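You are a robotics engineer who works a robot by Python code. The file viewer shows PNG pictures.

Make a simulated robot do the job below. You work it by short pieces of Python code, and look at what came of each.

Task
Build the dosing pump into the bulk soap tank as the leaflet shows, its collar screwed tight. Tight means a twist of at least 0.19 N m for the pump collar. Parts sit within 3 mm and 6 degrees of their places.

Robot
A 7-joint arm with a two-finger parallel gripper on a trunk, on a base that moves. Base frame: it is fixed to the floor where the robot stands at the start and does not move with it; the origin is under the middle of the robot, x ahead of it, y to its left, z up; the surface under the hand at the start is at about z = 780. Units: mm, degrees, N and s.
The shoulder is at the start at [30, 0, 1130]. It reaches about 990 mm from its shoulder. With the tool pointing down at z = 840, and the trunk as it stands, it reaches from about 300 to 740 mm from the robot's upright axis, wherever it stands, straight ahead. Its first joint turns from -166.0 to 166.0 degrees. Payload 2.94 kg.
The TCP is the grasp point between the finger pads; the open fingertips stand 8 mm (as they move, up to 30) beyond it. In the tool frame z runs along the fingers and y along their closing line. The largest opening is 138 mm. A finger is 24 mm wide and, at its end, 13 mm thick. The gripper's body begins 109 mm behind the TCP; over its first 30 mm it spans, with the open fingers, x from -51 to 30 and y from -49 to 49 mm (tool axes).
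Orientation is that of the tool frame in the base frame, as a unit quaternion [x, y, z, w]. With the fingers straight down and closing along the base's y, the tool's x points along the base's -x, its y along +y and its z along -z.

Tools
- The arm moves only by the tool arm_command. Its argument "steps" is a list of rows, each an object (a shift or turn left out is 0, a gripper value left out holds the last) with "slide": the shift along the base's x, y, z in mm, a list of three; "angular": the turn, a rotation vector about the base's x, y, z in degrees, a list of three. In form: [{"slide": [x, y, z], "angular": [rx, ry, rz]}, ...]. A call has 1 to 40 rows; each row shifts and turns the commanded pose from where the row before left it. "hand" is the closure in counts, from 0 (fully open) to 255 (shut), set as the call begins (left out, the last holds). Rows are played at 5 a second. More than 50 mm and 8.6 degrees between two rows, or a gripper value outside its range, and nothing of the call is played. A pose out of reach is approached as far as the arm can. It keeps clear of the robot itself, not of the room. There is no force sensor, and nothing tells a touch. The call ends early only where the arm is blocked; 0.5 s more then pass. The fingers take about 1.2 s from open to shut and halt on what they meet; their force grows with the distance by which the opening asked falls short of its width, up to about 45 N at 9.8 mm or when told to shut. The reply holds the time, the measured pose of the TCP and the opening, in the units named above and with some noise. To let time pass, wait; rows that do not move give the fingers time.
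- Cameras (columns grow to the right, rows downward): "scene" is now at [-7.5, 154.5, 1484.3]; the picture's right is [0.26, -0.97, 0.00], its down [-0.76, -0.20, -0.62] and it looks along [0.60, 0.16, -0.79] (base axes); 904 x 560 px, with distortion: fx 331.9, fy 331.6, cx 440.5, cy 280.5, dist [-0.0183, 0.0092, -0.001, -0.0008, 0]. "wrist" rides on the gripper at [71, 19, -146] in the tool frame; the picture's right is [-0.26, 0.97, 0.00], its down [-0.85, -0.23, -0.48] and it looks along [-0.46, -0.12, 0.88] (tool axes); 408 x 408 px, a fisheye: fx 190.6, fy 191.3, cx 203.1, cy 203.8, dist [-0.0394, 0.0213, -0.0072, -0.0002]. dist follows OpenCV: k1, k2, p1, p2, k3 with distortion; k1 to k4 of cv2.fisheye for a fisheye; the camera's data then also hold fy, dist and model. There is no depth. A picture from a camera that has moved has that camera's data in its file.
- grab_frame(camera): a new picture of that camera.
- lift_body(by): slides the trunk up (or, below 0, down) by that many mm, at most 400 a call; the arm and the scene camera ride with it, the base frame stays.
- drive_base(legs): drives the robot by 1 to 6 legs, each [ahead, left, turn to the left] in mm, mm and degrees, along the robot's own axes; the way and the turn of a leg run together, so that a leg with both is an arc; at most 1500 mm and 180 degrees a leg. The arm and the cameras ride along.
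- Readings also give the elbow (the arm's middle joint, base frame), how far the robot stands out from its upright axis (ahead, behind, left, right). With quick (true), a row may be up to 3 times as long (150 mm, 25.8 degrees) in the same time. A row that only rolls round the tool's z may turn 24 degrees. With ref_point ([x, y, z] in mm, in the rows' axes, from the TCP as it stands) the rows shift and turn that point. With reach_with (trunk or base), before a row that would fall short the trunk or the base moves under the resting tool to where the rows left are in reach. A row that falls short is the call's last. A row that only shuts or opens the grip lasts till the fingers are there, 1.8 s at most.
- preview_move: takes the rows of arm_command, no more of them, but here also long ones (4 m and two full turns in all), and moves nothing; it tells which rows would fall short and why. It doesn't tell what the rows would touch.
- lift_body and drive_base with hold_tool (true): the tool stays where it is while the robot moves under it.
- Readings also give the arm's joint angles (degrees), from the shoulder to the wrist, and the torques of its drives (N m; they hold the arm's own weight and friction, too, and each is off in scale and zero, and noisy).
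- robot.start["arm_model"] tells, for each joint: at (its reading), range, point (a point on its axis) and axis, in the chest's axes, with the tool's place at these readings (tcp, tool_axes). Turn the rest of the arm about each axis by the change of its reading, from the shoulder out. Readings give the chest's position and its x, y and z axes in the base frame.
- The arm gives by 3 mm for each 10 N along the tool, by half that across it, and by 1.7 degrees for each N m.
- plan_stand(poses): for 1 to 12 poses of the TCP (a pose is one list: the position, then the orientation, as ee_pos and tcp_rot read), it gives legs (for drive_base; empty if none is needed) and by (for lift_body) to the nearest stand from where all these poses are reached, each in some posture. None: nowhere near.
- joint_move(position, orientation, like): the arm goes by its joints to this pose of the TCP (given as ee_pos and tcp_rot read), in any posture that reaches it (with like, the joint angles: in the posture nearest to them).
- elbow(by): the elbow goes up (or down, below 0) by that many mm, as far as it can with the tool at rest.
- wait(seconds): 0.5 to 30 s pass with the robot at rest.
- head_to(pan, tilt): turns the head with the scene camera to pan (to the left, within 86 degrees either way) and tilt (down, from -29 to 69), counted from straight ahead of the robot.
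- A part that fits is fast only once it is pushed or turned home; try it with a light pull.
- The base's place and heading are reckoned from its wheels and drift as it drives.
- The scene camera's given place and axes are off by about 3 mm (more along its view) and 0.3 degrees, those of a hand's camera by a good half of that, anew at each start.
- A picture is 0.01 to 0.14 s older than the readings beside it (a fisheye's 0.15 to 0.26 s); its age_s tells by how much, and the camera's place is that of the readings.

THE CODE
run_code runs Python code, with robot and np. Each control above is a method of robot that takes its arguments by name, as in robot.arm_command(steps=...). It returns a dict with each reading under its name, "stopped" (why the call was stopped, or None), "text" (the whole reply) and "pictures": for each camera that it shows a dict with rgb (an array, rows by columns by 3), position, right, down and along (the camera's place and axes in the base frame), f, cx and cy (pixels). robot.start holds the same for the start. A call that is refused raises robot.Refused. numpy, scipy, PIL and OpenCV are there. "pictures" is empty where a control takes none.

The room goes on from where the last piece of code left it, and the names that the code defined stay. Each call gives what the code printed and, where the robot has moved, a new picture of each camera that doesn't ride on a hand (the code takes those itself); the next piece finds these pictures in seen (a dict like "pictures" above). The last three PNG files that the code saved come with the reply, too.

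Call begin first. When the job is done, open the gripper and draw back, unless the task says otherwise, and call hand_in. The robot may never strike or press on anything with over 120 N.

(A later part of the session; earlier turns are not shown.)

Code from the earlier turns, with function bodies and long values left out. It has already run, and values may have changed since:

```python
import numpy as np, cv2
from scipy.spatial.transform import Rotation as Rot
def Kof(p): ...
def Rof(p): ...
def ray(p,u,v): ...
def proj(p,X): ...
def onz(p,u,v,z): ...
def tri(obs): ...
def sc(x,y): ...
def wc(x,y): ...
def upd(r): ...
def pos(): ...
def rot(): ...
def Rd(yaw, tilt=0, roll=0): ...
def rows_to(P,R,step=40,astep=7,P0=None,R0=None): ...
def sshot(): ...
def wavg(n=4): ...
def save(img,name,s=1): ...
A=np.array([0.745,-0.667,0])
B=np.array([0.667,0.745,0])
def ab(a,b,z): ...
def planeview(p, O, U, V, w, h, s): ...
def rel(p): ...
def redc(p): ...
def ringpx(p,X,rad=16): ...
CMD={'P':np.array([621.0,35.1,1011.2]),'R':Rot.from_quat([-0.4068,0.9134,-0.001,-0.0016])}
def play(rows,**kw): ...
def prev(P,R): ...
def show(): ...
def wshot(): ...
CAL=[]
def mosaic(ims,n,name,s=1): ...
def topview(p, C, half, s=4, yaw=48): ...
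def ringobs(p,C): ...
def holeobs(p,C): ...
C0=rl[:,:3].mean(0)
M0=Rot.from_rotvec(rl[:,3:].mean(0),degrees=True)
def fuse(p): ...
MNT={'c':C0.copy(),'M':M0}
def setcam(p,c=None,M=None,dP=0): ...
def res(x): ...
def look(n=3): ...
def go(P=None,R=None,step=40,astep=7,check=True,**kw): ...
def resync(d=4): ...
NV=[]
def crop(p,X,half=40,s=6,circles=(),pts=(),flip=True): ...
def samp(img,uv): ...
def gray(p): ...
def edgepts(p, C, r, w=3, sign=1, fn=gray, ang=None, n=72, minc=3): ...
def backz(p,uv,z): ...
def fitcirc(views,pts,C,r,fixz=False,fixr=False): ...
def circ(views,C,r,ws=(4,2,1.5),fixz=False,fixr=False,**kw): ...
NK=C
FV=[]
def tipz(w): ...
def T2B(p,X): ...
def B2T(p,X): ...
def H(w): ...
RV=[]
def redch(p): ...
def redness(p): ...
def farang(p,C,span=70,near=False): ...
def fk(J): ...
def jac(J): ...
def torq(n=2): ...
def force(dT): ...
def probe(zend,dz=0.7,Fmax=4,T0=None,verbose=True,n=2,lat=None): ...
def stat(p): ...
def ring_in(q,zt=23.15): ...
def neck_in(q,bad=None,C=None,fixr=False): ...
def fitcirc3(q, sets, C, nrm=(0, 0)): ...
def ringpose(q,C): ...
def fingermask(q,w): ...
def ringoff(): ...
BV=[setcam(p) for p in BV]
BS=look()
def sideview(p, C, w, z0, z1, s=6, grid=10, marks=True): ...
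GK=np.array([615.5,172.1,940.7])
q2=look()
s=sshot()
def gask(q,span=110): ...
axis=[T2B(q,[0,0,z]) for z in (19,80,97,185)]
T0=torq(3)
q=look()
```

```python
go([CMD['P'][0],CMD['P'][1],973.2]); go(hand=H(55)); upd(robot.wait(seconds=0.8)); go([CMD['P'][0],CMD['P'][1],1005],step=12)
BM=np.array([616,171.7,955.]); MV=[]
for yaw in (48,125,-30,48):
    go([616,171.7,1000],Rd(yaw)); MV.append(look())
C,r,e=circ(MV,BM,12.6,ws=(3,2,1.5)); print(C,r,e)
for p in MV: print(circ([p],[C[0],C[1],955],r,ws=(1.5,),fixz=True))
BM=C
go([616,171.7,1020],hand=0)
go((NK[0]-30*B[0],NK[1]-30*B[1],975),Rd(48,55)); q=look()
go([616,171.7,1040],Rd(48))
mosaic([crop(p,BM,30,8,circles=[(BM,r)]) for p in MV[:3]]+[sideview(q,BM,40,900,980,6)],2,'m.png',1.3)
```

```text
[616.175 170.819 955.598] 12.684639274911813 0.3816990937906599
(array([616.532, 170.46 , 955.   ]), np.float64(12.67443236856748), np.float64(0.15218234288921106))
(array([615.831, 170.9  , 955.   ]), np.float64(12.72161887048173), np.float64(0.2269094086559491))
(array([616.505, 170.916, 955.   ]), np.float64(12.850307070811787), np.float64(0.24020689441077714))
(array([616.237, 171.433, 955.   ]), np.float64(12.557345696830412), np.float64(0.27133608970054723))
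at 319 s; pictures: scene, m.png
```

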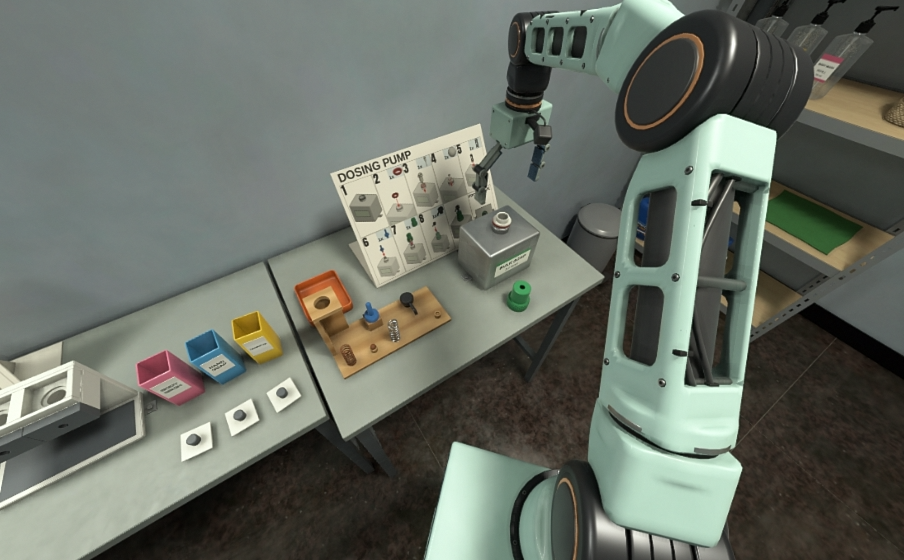

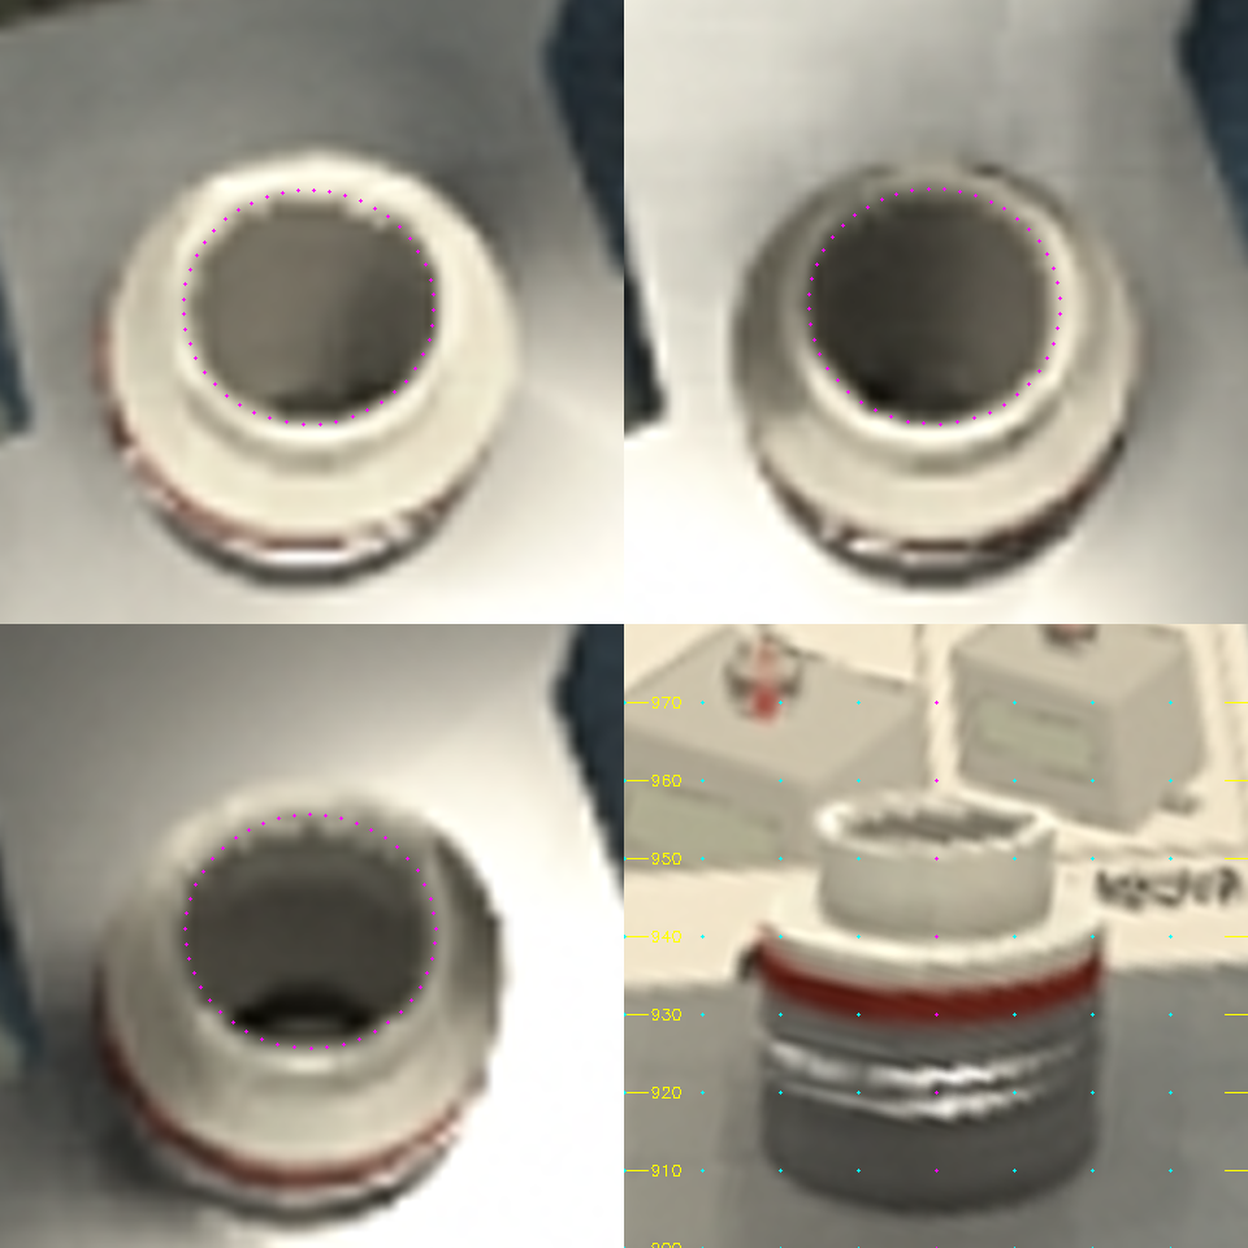

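```python
go(ab(150,500,1000),Rd(48),hand=H(60))
PV=[]
for a,b,z,yaw in [(40,560,900,48),(40,500,900,48),(60,500,900,138),(60,500,900,100),(50,490,900,0)]:
    go(ab(a,b,z),Rd(yaw)); PV.append(look()); show()
go(ab(60,500,930),Rd(48))
mosaic([p['rgb'][::-1,::-1][130:,50:358] for p in PV],3,'m.png',1.8)
```

```text
cmd [403.3 390.5 900. ] err [-0.3 -2.5 -0.3] [-0.09  0.21  0.01] open 60.5 J [-28.2, 42.7, 25.3, 92.6, -22.2, 49.9, 14.1] T [1.39, -23.25, 3.95, -4.19, 0.01, -0.01, -0.11] t 322.8
cmd [363.3 345.8 900. ] err [ 0.1 -2.7 -2.1] [ 0.01  0.26 -0.1 ] open 60.5 J [-25.7, 35.4, 25.8, 106.3, -21.5, 43.2, 15.2] T [1.08, -19.28, 3.45, -4.13, -0.01, 0.15, -0.08] t 324.1
cmd [378.2 332.5 900. ] err [-1.7 -0.2  0.6] [-0.15 -0.07  0.06] open 60.5 J [-9.2, 42.3, 46.1, 105.9, -39.9, 49.5, -62.8] T [1.23, -19.33, 5.94, -3.28, -0.01, 0.07, -0.08] t 327.6
cmd [378.2 332.5 900. ] err [-1.7 -0.1  0.7] [-0.09  0.07  0.14] open 60.5 J [-14.2, 39.1, 38.6, 106.0, -32.8, 46.7, -30.1] T [1.17, -19.08, 5.33, -3.7, -0.06, 0.09, -0.1] t 329.6
cmd [364.1 331.7 900. ] err [-2.3 -2.  -0.4] [ 0.   -0.11 -0.  ] open 60.5 J [-33.6, 32.4, 14.0, 108.4, -11.5, 40.6, 54.3] T [1.33, -19.9, 2.29, -3.84, -0.06, 0.07, -0.14] t 333.4
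at 335 s; pictures: scene, m.png
```

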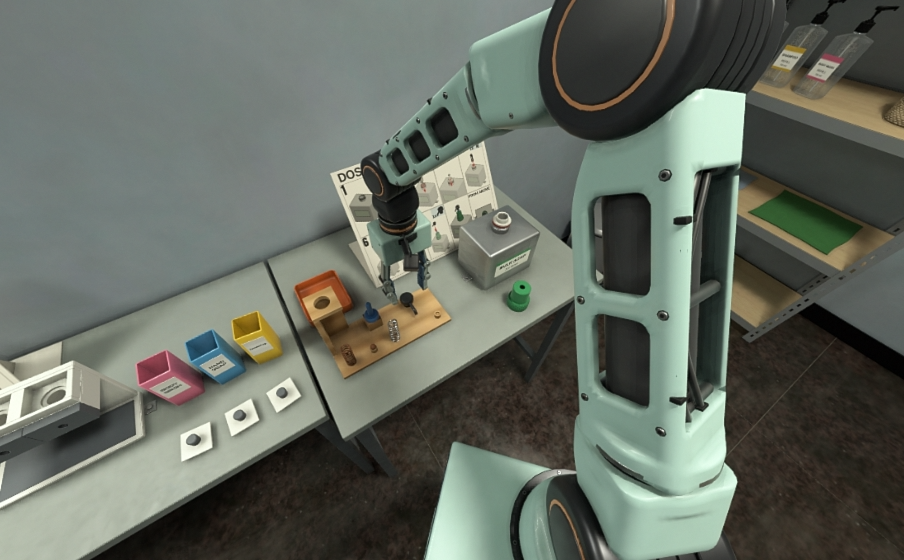

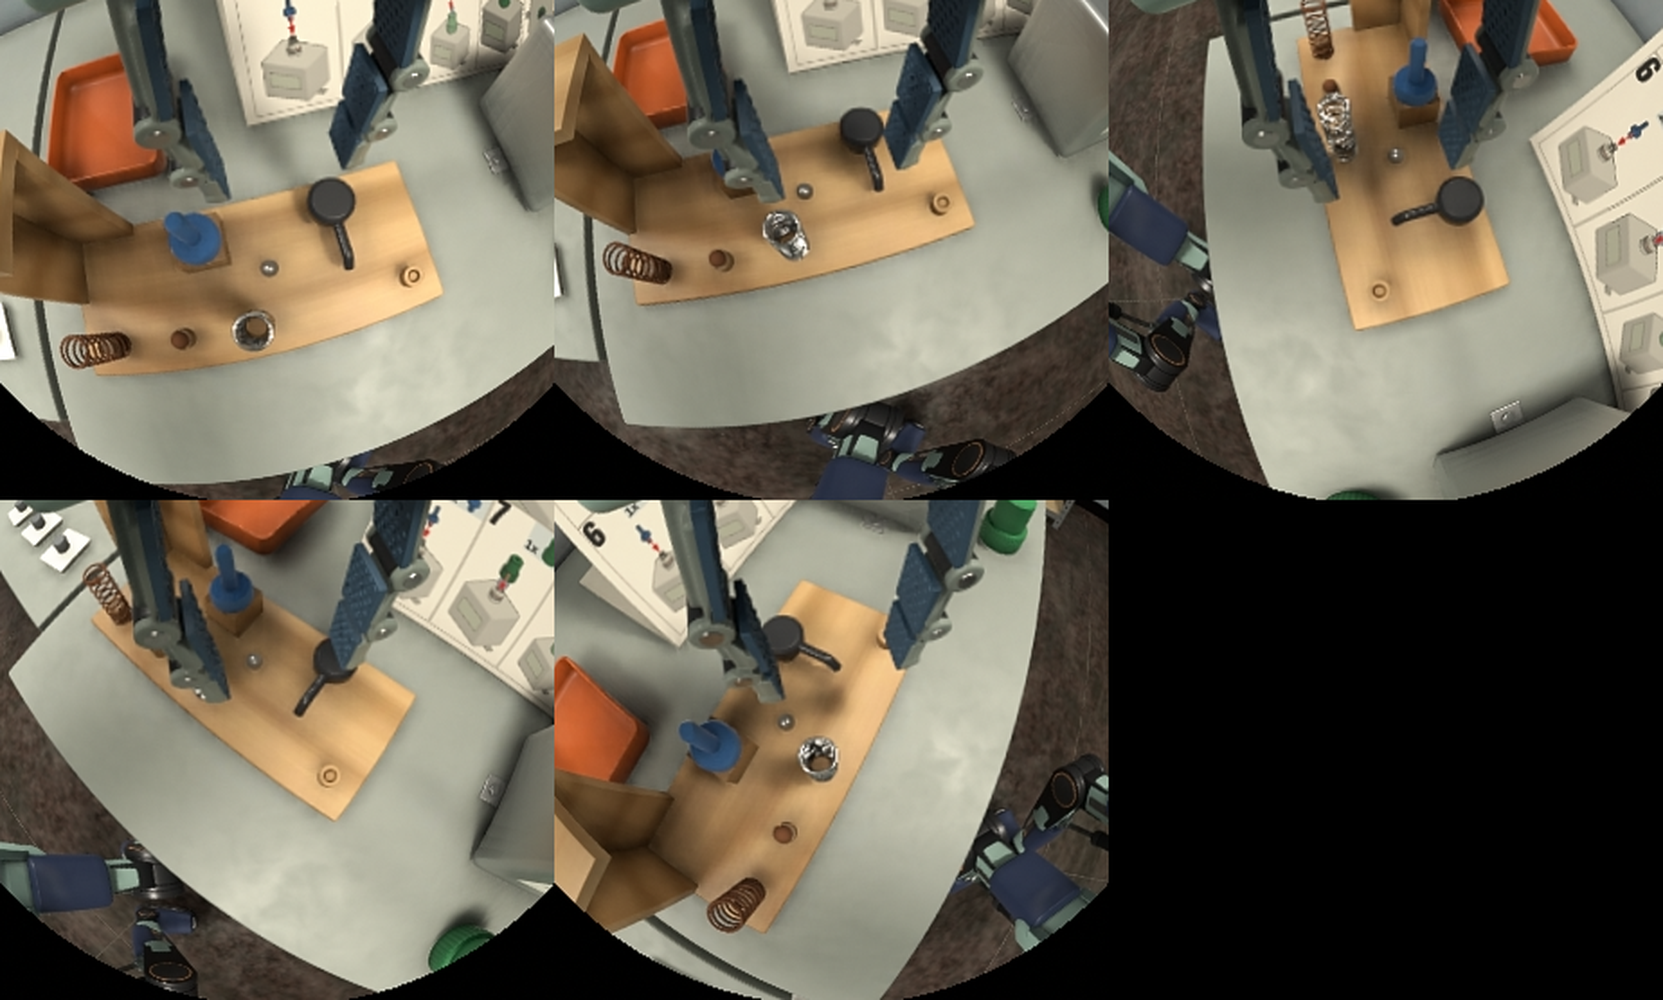

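```python
for p in MV+PV: print((p['tcp']-p['cP']).round(1),(p['gpos']-p['fR'].apply(C0)-p['cP']).round(1), (fk(p['J'])[0]+[0,0,1130.4]-p['cP']).round(1))
def notwood(p): im=p['rgb'].astype(float); return (im[...,0]-im[...,2])/(im.sum(2)/3+10)
def ballobs(p,X,rad=7):
    m=notwood(p); u,v=proj(p,X); yy,xx=np.mgrid[:408,:408]
    for i in range(3):
        d2=(xx-u)**2+(yy-v)**2; bg=np.median(m[(d2>rad**2)&(d2<(rad+2)**2)]); fg=np.median(m[d2<2.5**2])
        w=np.clip((bg-m)/(bg-fg),0,1); w=np.where(w<0.15,0,w)*(d2<rad**2); u,v=(w*xx).sum()/w.sum(),(w*yy).sum()/w.sum()
    return (u,v),2*np.sqrt(w.sum()/np.pi)*np.linalg.norm(X-p['position'])/190.6
def mos2px(i,x,y): return (407-(50+(x/1.8-308*(i%3))),407-(130+(y/1.8-278*(i//3))))
BL0,e=tri([(PV[i],*mos2px(i,x,y)) for i,(x,y) in enumerate([(269,267),(804,190),(1396,155),(254,660),(786,721)])]); print(BL0)
ob=[ballobs(p,BL0) for p in PV]; BL0,e=tri([(p,*o[0]) for p,o in zip(PV,ob)]); print(BL0,e,[o[1] for o in ob], BL0@A,BL0@B)
im,f=topview(PV[0],[BL0[0],BL0[1],789],80,6); save(im,'m.png')
```

```text
[-1.  -0.8  0.7] [-0.3  1.2  0.2] [-1.6 -0.2  0.9]
[-1.  -0.9  0.1] [-1.5  1.7 -0.1] [-1.7  0.2 -0.1]
[-1.2 -0.1  0.1] [-0.4 -0.4 -0.5] [-1.1 -0.4  0.4]
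[-0.8 -1.   0.5] [ 0.2 -0.3 -0.1] [-1.4 -1.2  0.5]
[-0.3 -2.5 -0.3] [ 0.9 -2.9 -0.4] [ 0.1 -3.5  0.1]
[ 0.1 -2.7 -2.1] [-1.  -2.6 -1.3] [-0.4 -2.   0.5]
[-1.7 -0.2  0.6] [-1.2  0.5 -1.2] [-1.8  0.2  0.6]
[-1.7 -0.1  0.7] [-0.9 -0.2 -0.7] [-2.  -0.9  1.1]
[-2.3 -2.  -0.4] [-1.  -1.2 -0.6] [-1.4 -1.4  0.4]
[359.915 369.991 795.822]
[359.749 370.238 796.926] [array([-0.68,  0.34]), array([-0.25, -0.14]), array([-0.21,  0.51]), array([-0.15,  0.07]), array([-0.14, -0.76])] [np.float64(9.669051151349167), np.float64(9.451627670090055), np.float64(11.19022996830844), np.float64(11.073346978624045), np.float64(9.727175231043448)] 21.064262339365595 515.7794672622002
at 335 s; pictures: m.png
```

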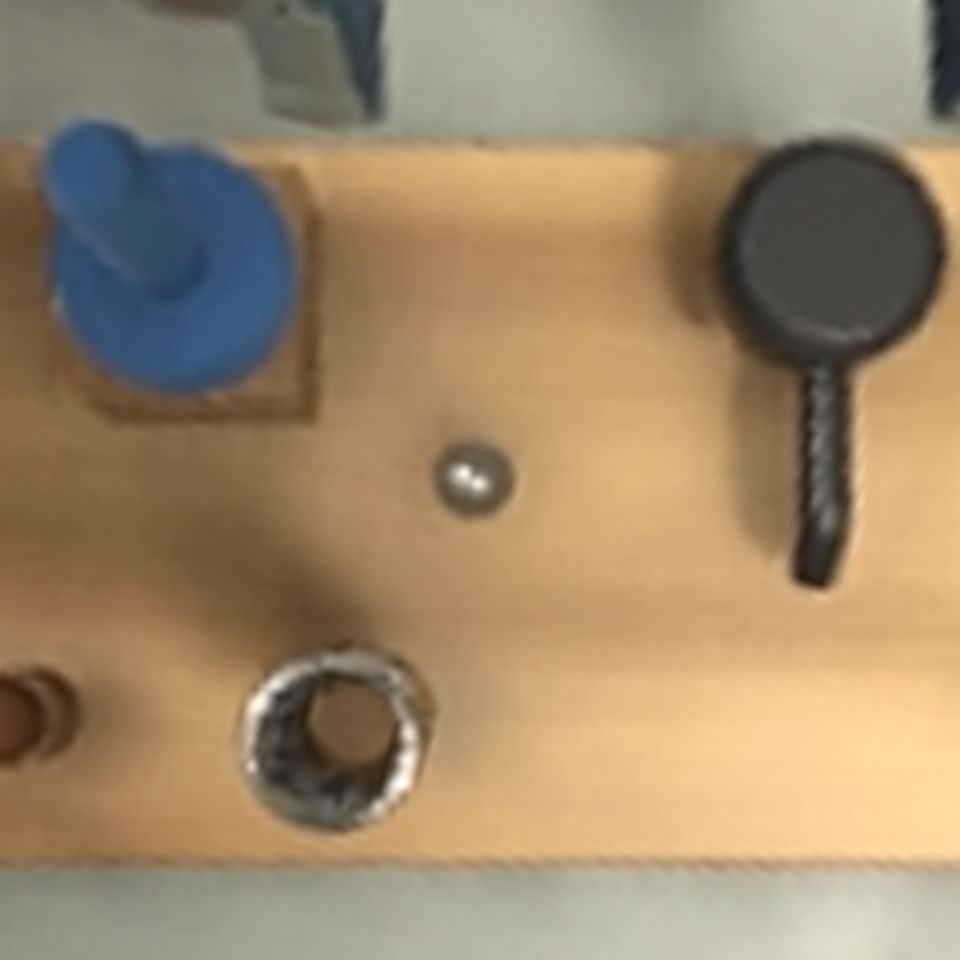

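```python
allp=CAL+NV+RV+BV+MV+PV
D=np.array([0.5*(p['tcp']+p['gpos']-fuse(p)[1].apply(C0))-fk(p['J'])[0] for p in allp]); print(D.mean(0),D.std(0))
print(np.array([p['tcp']-(p['gpos']-fuse(p)[1].apply(C0)) for p in allp]).std(0)/2)
FKO=D.mean(0)
def fuse(p):
    Rc=Rot.from_matrix(p['gR'].T)*M0
    R=Rot.concatenate([Rc,p['R']]).mean(weights=[0.6,0.4])
    P=0.1*p['cP']+0.2*p['tcp']+0.2*(p['gpos']-R.apply(C0))+0.5*(fk(p['J'])[0]+FKO)
    return P,R
PV=[setcam(p) for p in PV]
ob=[ballobs(p,BL0) for p in PV]; BL0,e=tri([(p,*o[0]) for p,o in zip(PV,ob)]); print(BL0,e)
p=FV[3]; save(p['rgb'][::-1,::-1][110:270,120:280],'w1.png',7)
BS=setcam(BS)
SP=np.array([*(BL0[:2]+(-19*A-41*B)[:2]),800]); PS=np.array([*(BL0[:2]+(-45*A+32*B)[:2]),820])
mosaic([sideview(BS,SP,30,780,880,9),sideview(BS,PS,30,780,880,9)],2,'m.png')
```

```text
[   0.226    0.298 1129.63 ] [0.521 0.496 0.753]
[0.431 0.358 0.376]
[359.196 369.157 798.713] [array([0.02, 0.28]), array([-0.07, -0.02]), array([0.11, 0.26]), array([-0.32,  0.01]), array([-0.32, -0.3 ])]
at 335 s; pictures: w1.png, m.png
```

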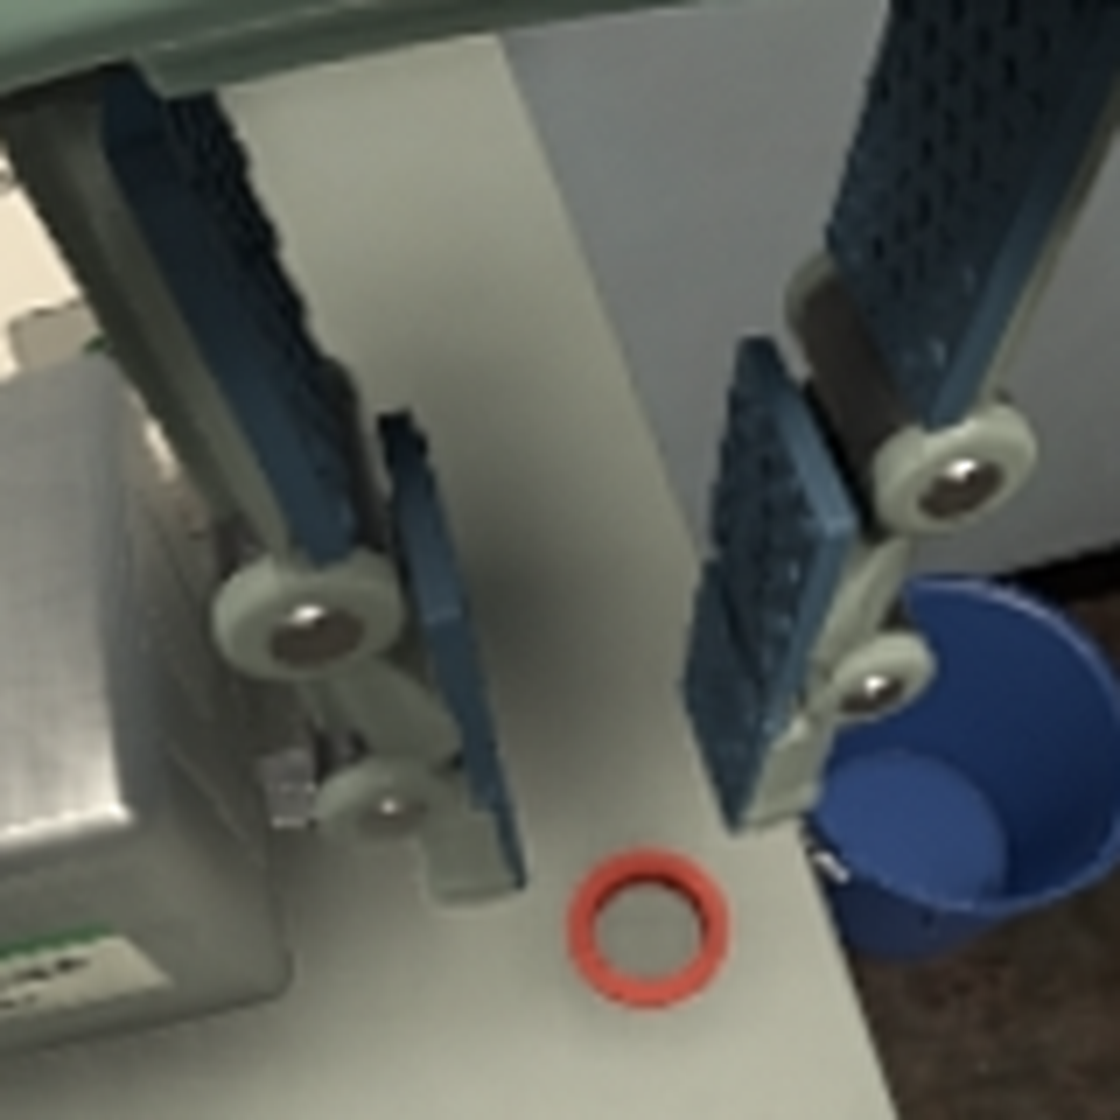

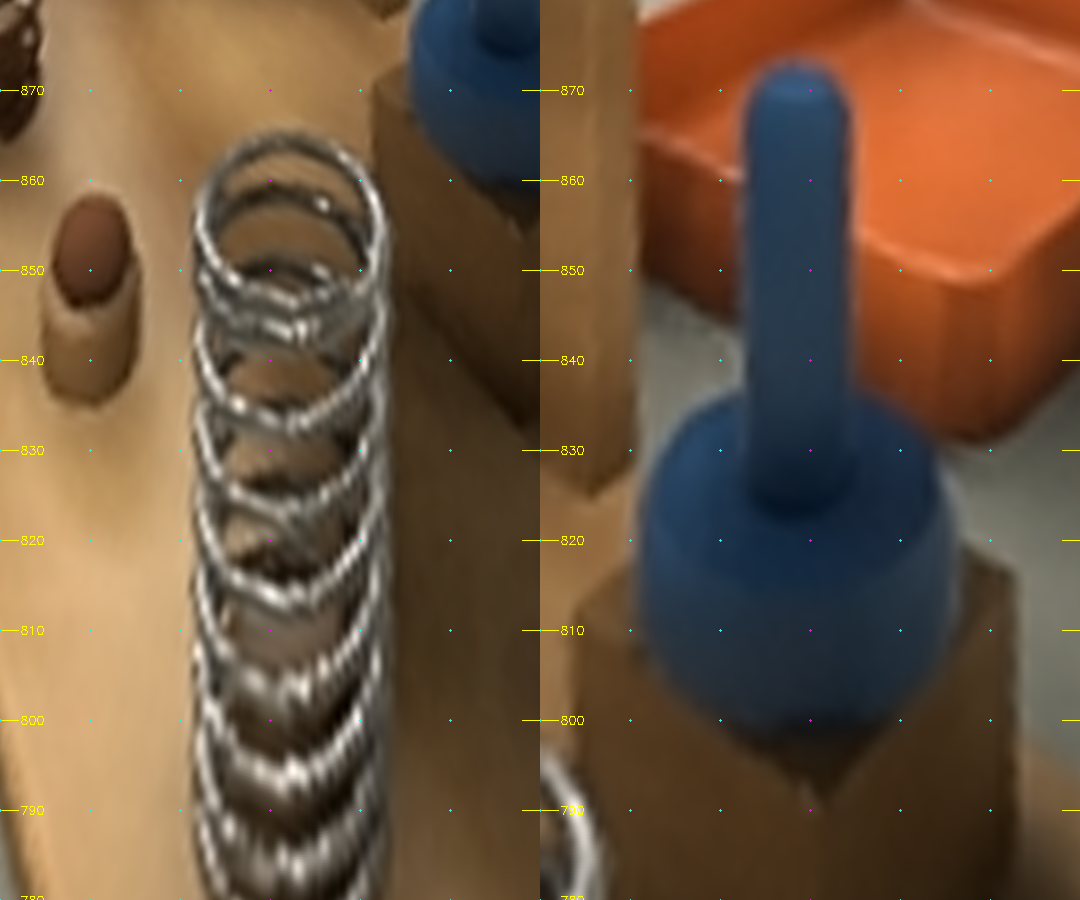

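```python
p=setcam(FV[3])
def fpx(x,y): return (407-(120+(x+.5)/7-.5),407-(110+(y+.5)/7-.5))
def mirror(l,r):
    dl=p['fR'].inv().apply(ray(p,*fpx(*l))); dr=p['fR'].inv().apply(ray(p,*fpx(*r))); c=MNT['c']; m=np.array([1,-1,1])
    Aa=np.zeros((3,3)); b=np.zeros(3)
    for o,d in ((c,dl),(c*m,dr*m)):
        M=np.eye(3)-np.outer(d,d); Aa+=M; b+=M@o
    return np.linalg.solve(Aa,b)
for n,l,r in [('low cap',(383,808),(873,693)),('up cap',(315,637),(960,487)),('tip outer',(438,903),(812,815)),('tip inner',(522,886),(737,832)),('low outer',(315,812),(935,660)),('up outer',(213,615),(1038,445)),('pad top',(462,617),(830,535))]:
    print(n,mirror(l,r).round(1))
def blue(p): im=p['rgb'].astype(float); return im[...,2]-im[...,0]
views=[PV[0],PV[2],PV[3],PV[4],BS]
mosaic([crop(v,PS+[0,0,15],36,7) for v in views],3,'m.png')
```

```text
low cap [11.2 28.7 -7.1]
up cap [ 12.5  28.8 -48.9]
tip outer [11.6 26.4 28.1]
tip inner [12.4 14.9 25.5]
low outer [ 11.2  35.8 -11.1]
up outer [ 11.2  36.3 -52.5]
pad top [ 12.4  16.5 -46. ]
at 335 s; pictures: m.png
```

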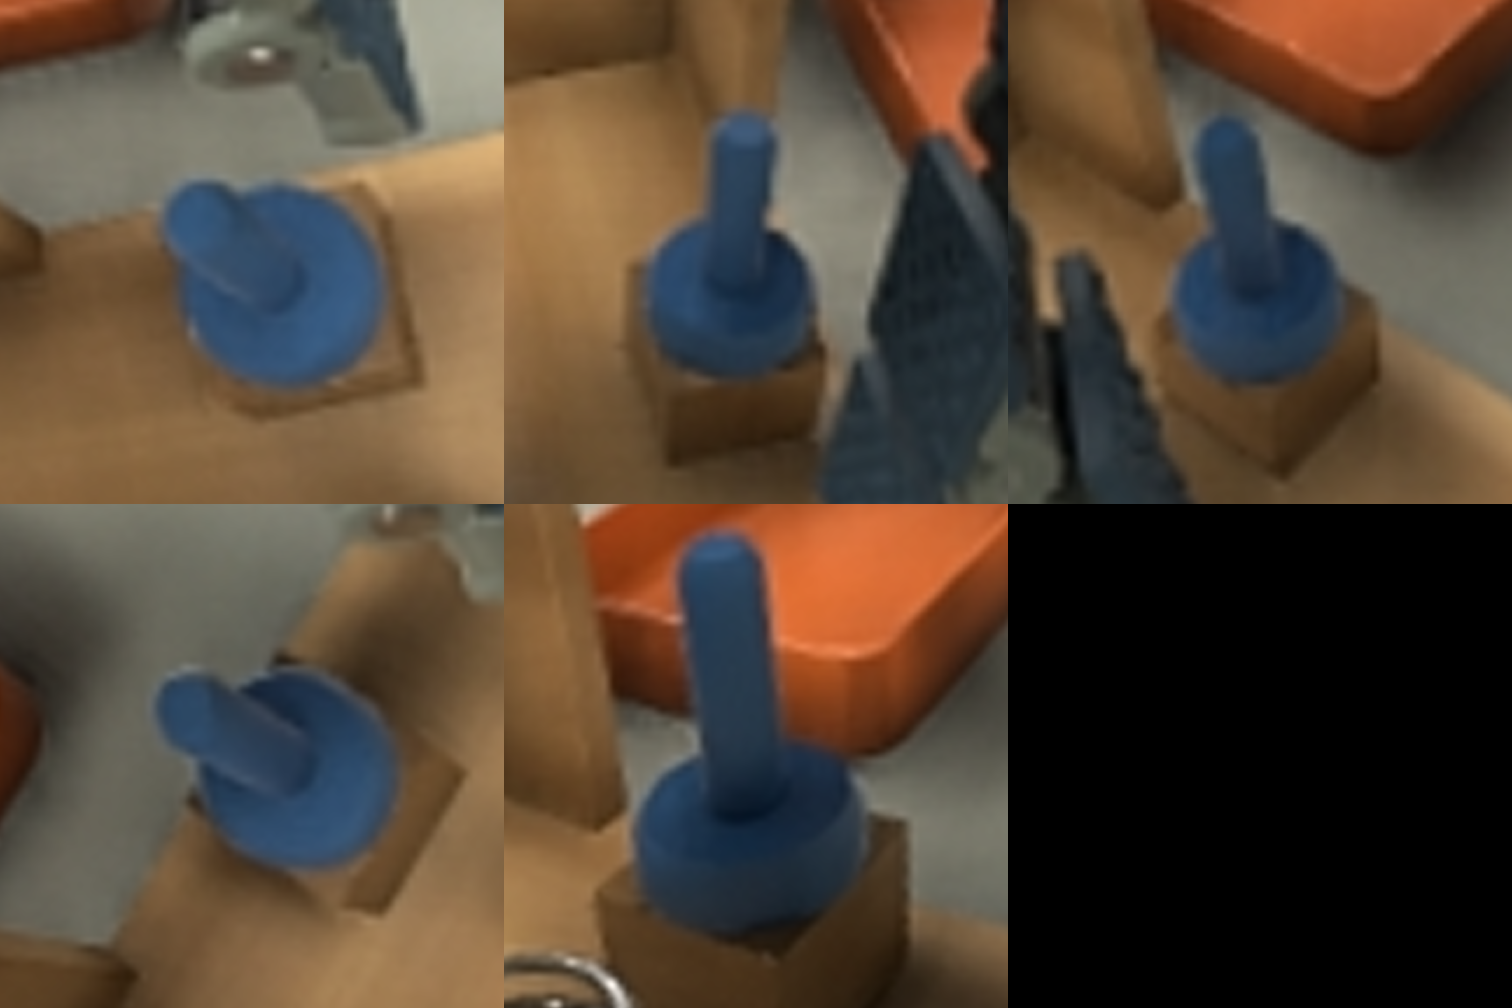

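```python
def cpx(p,X,half,s,x,y,flip=True):
    u,v=proj(p,X); u=int(round(u)); v=int(round(v)); n=2*half*s; x=x%n; y=y%n
    if flip: x=n-1-x; y=n-1-y
    return ((x-(s-1)/2)/s+u-half,(y-(s-1)/2)/s+v-half)
XP=PS+[0,0,15]
def t5(lst): return tri([(views[i],*cpx(views[i],XP,36,7,x,y)) for i,x,y in lst])
def rel_ab(X): return np.array([(X-BL0)@A,(X-BL0)@B,X[2]]).round(1)
PT,e=t5([(0,199,216),(1,744,138),(2,1227,141),(3,191,709),(4,720,552)]); print('stem top',PT,rel_ab(PT),e)
CB,e=t5([(1,672,466),(2,1279,474),(3,381,911),(0,420,384)]); print('block bottom corner',rel_ab(CB),e)
CT,e=t5([(1,664,396),(2,1274,404),(3,345,903),(4,772,958)]); print('block top corner',rel_ab(CT),e)
PD=np.array([PT[0],PT[1],826.]); 
for w in (3,2):
    pts=[edgepts(v,PD,17.5,w,-1,blue,farang(v,PD,100),minc=5) for v in views]; PD,rP,e=fitcirc(views,pts,PD,17.5)
print('disc',PD,rP,e)
vs=[PV[0],PV[1],PV[2],PV[4],BS]; XS=SP+[0,0,40]
mosaic([crop(v,XS,36,7) for v in vs],3,'m.png')
```

```text
stem top [345.539 417.36  872.363] [-42.3  26.8 872.4] [array([-0.34, -0.07]), array([-0.11,  0.43]), array([ 0.03, -0.21]), array([0.27, 0.27]), array([ 0.23, -0.35])]
block bottom corner [-45.7  19.6 751.9] [array([-0.7 ,  0.26]), array([ 2.2 , -1.34]), array([-5.9 ,  8.12]), array([9.77, 0.68])]
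block top corner [-49.1  23.4 786.2] [array([-4.25,  2.99]), array([4.08, 1.45]), array([-1.71,  9.02]), array([ 7.66, -6.42])]
disc [345.262 417.303 829.917] 16.682111658628713 0.3080555380483645
at 335 s; pictures: m.png
```

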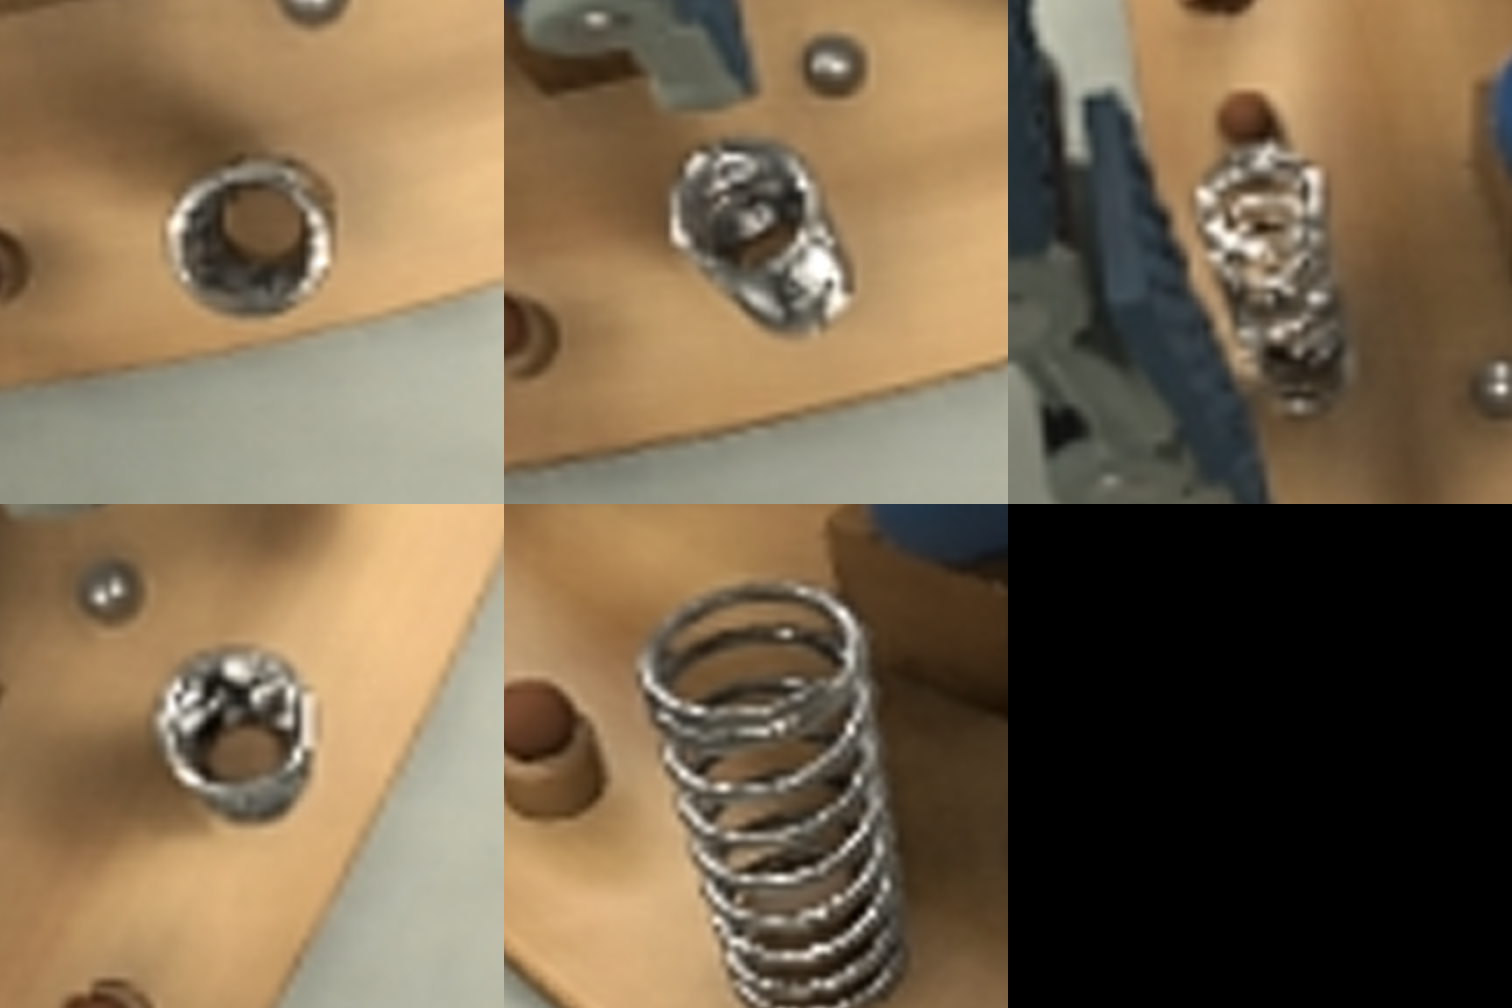

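```python
STp,e=tri([(vs[i],*cpx(vs[i],XS,36,7,x,y)) for i,x,y in [(0,248,238),(1,738,208),(3,232,718),(4,750,650),(2,1262,200)]]); print(STp,rel_ab(STp),e)
for yaw in (65,70,75):
    R=Rd(yaw)
    out=[]
    for n,X in [('block',PT+17*A-17*B),('block2',PT-17*A-17*B),('spring',STp),('piston',PT)]:
        out.append((n,R.inv().apply(X-BL0)[:2].round(1)))
    print(yaw,out)
go([BL0[0],BL0[1],930],Rd(70),hand=H(24)); upd(robot.wait(seconds=0.5))
go([BL0[0],BL0[1],890],step=15); q=look(); stat(q)
def ball_in(q,z=797.5):
    o=ballobs(q,BL0,8); X=onz(q,*o[0],z); return X,B2T(q,X),o[1]
print(ball_in(q)); save(crop(q,BL0,60,7,pts=[BL0]),'m.png')
```

```text
[320.281 352.558 855.776] [-17.9 -38.3 855.8] [array([ 0.36, -0.15]), array([-0.76,  0.34]), array([ 0.09, -0.75]), array([-0.64,  0.44]), array([ 0.25, -0.15])]
65 [('block', array([-16.7,  21.4])), ('block2', array([-26.6,  53.9])), ('spring', array([31.5, 28.3])), ('piston', array([-37.9,  32.7]))]
70 [('block', array([-18.5,  19.9])), ('block2', array([-31.2,  51.4])), ('spring', array([28.9, 30.9])), ('piston', array([-40.6,  29.3]))]
75 [('block', array([-20.2,  18.2])), ('block2', array([-35.5,  48.5])), ('spring', array([26.1, 33.3])), ('piston', array([-43. ,  25.7]))]
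fused [358.04 367.28 890.94] dcmd [-1.15 -1.88  0.94] tilt [-0.17 -0.16  0.09]
(array([360.239, 370.047, 797.5  ]), array([-3.521, -0.781, 93.435]), np.float64(8.781529518893414))
at 338 s; pictures: scene, m.png
```

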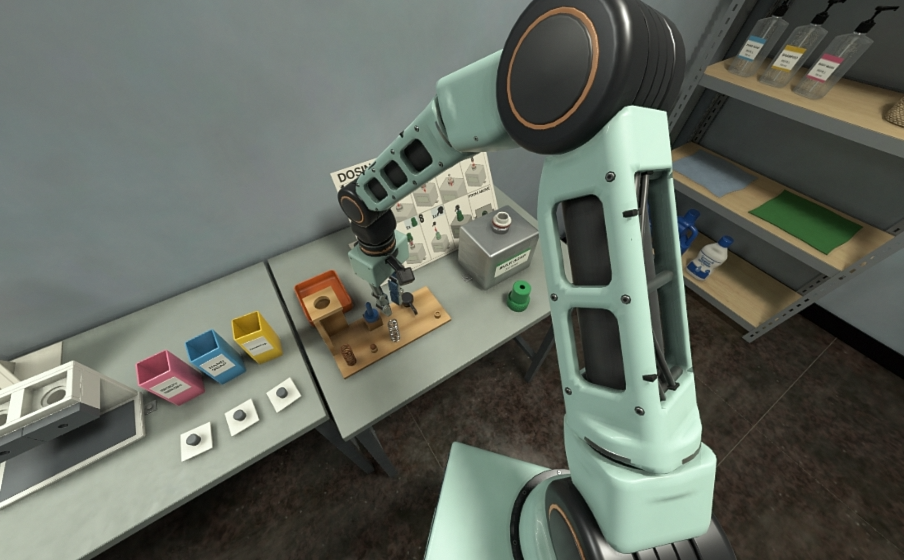

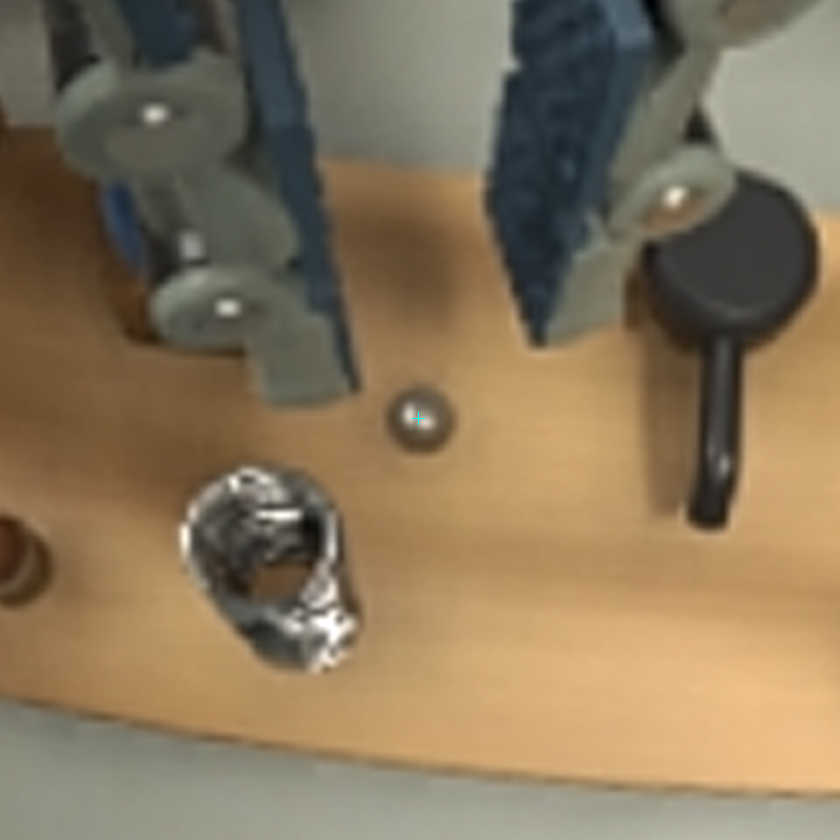

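```python
def center_ball(z,n=2):
    for i in range(n):
        q=look(2); X,Xt,dm=ball_in(q,798); dd=X-q['fP']; print('z',q['fP'][2].round(1),'ball',X.round(1),'tool',Xt.round(1),'d',dd[:2].round(1))
        if i==0 or np.hypot(*dd[:2])>0.7: go([CMD['P'][0]+dd[0],CMD['P'][1]+dd[1],z],step=8)
        else: break
    return q
center_ball(875); center_ball(850); center_ball(838)
q=look(); print(ball_in(q,798)); save(crop(q,BL0,50,9,pts=[BL0]),'m.png')
```

```text
z 891.0 ball [359.9 369.6 798. ] tool [-3.  -0.6 93. ] d [1.9 2.3]
z 875.4 ball [360.4 369.6 798. ] tool [ 0.4 -0.9 77.4] d [ 0.9 -0.9]
z 874.9 ball [358.6 369.8 798. ] tool [ 0.5  1.2 76.9] d [-1.1 -0.3]
z 850.1 ball [358.6 370.1 798. ] tool [-0.6  0.5 52.1] d [-0.2  0.7]
z 850.1 ball [358.9 370.  798. ] tool [-0.6  0.2 52.1] d [0.1 0.6]
z 838.2 ball [359.8 370.  798. ] tool [ 0.1 -0.4 40.2] d [ 0.5 -0.3]
(array([359.292, 369.438, 798.   ]), array([ 0.425, -0.348, 40.074]), np.float64(8.925627809908276))
at 345 s; pictures: scene, m.png
```

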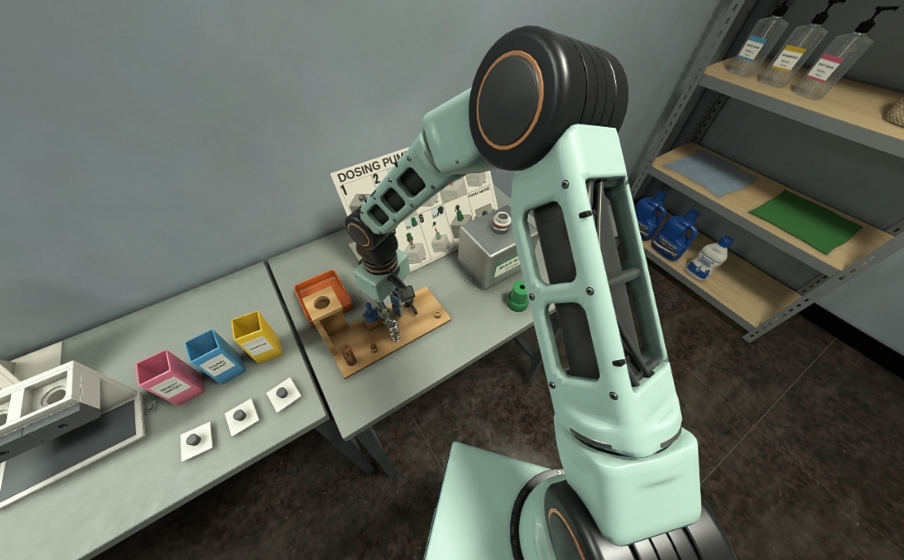

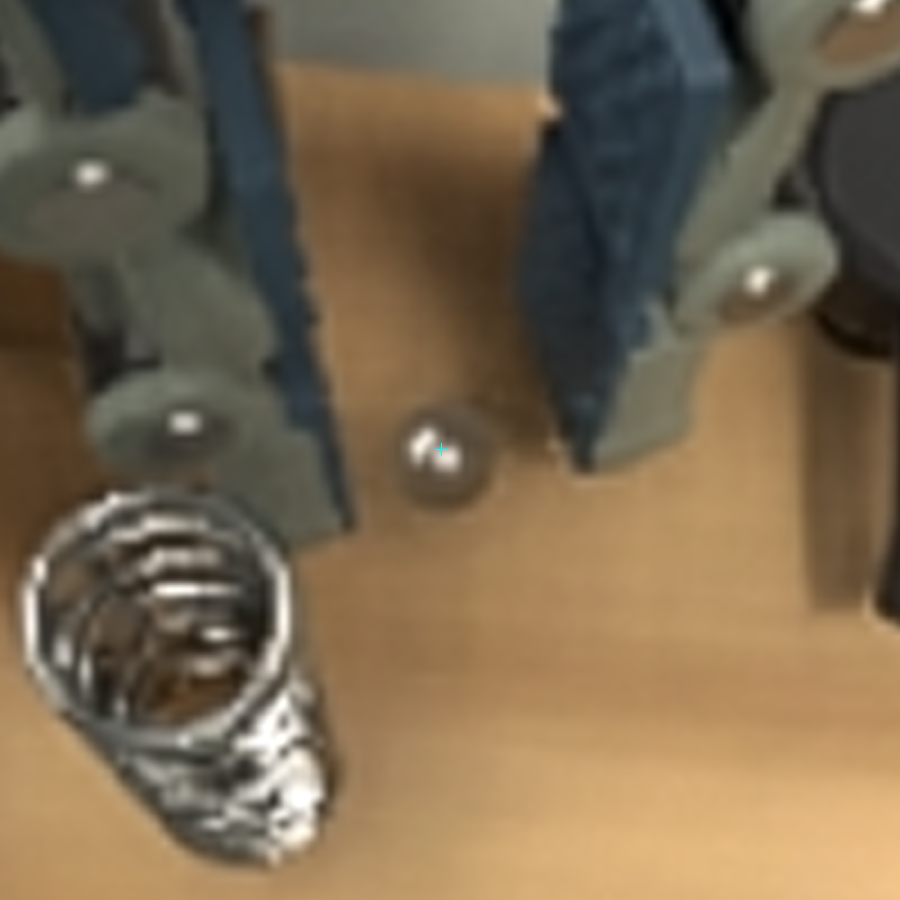

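```python
go([CMD['P'][0],CMD['P'][1],825],step=5)
o=probe(817,dz=0.8,Fmax=1.5)
q=look(); print(ball_in(q,798)); save(crop(q,BL0,40,10,pts=[BL0]),'m.png')
```

```text
z 824.2 meas 825.3 F [-0.1 -0.2  0.6] dT [-0.16  0.29 -0.08 -0.09  0.   -0.04  0.02] w 23.7
z 823.4 meas 824.8 F [-0.  -0.1  0.6] dT [-0.16  0.3  -0.08  0.04  0.   -0.02  0.02] w 23.6
z 822.6 meas 822.8 F [-0.1 -0.   0.4] dT [-0.11  0.27 -0.16 -0.17  0.   -0.01  0.02] w 23.3
z 821.8 meas 822.1 F [-0.2  0.   0.3] dT [-0.11  0.1  -0.27 -0.1  -0.02 -0.01  0.01] w 23.3
z 821.0 meas 820.9 F [-0.2 -0.   0.4] dT [ 0.07  0.15 -0.1   0.04 -0.02 -0.03 -0.02] w 23.6
z 820.2 meas 820.7 F [0.  0.1 0.7] dT [ 0.12  0.52 -0.09 -0.04  0.02  0.05  0.04] w 23.0
z 819.4 meas 820.5 F [-0.1 -0.1  0.6] dT [-0.09  0.21 -0.15  0.06  0.   -0.02 -0.01] w 23.0
z 818.6 meas 818.9 F [-0.2  0.7  1.6] dT [ 0.36  0.83 -0.68  0.42 -0.01  0.16  0.01] w 23.0
(array([360.278, 369.486, 798.   ]), array([ 0.4  , -1.228, 21.458]), np.float64(9.105197013017174))
at 355 s; pictures: scene, m.png
```

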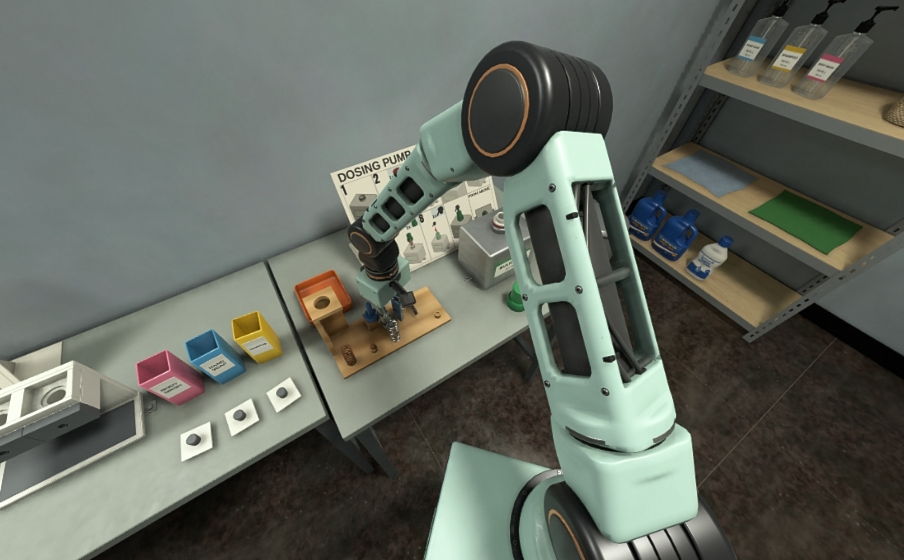

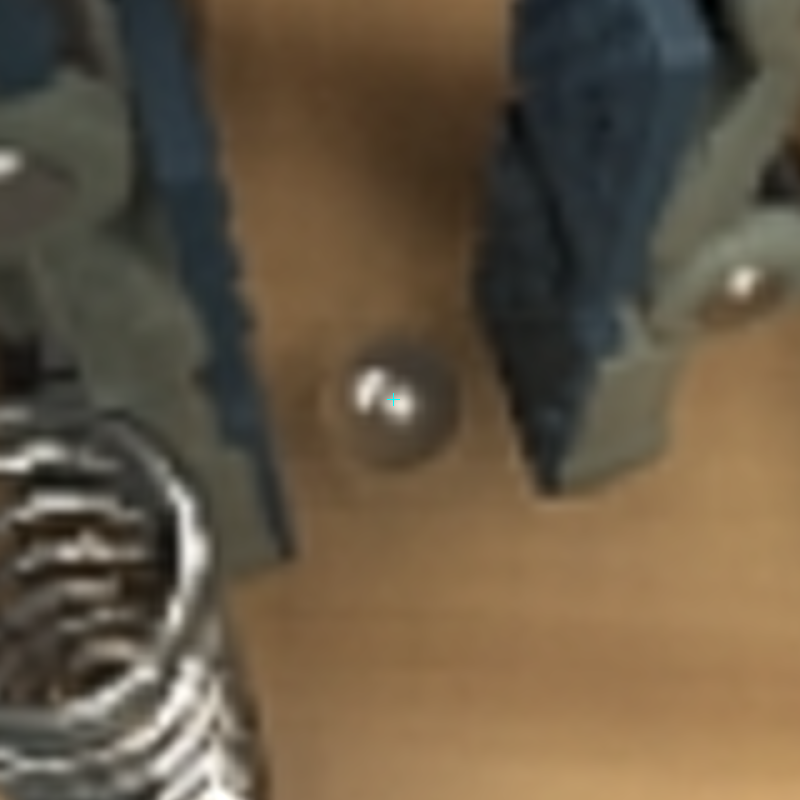

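```python
go(CMD['P']+[0.4,-0.15,1.6]); go(hand=H(16)); upd(robot.wait(seconds=0.6)); go(hand=H(8)); upd(robot.wait(seconds=1.0)); show()
q0=look()
go(CMD['P']+[0,0,15],step=5); q1=look(); show()
go([CMD['P'][0],CMD['P'][1],910],step=10); q2=look(); show()
mosaic([crop(k,T2B(k,[0,0,25]),25,10,pts=[T2B(k,[0,0,25])]) for k in (q0,q1,q2)],3,'m.png')
```

```text
cmd [361.3 370.7 820.2] err [-0.7 -2.5 -0.1] [-0.19 -0.13  0.05] open 12.8 J [-29.1, 46.9, 25.3, 102.7, -31.1, 37.5, 2.4] T [1.13, -22.11, 4.44, -3.11, 0.03, 0.04, -0.09] t 358.6
cmd [361.3 370.7 835.2] err [-2.  -1.2  1.6] [-0.19 -0.13  0.05] open 12.8 J [-28.3, 45.1, 26.3, 103.0, -30.1, 39.1, 1.7] T [0.95, -21.58, 4.24, -3.35, -0.03, 0.07, -0.1] t 360.8
cmd [361.3 370.7 910. ] err [-2.8 -2.1  0. ] [-0.19 -0.13  0.05] open 12.8 J [-25.2, 37.2, 30.6, 102.5, -25.0, 47.2, -2.1] T [1.15, -20.04, 4.04, -4.06, -0.01, 0.03, -0.07] t 363.4
at 363 s; pictures: scene, m.png
```

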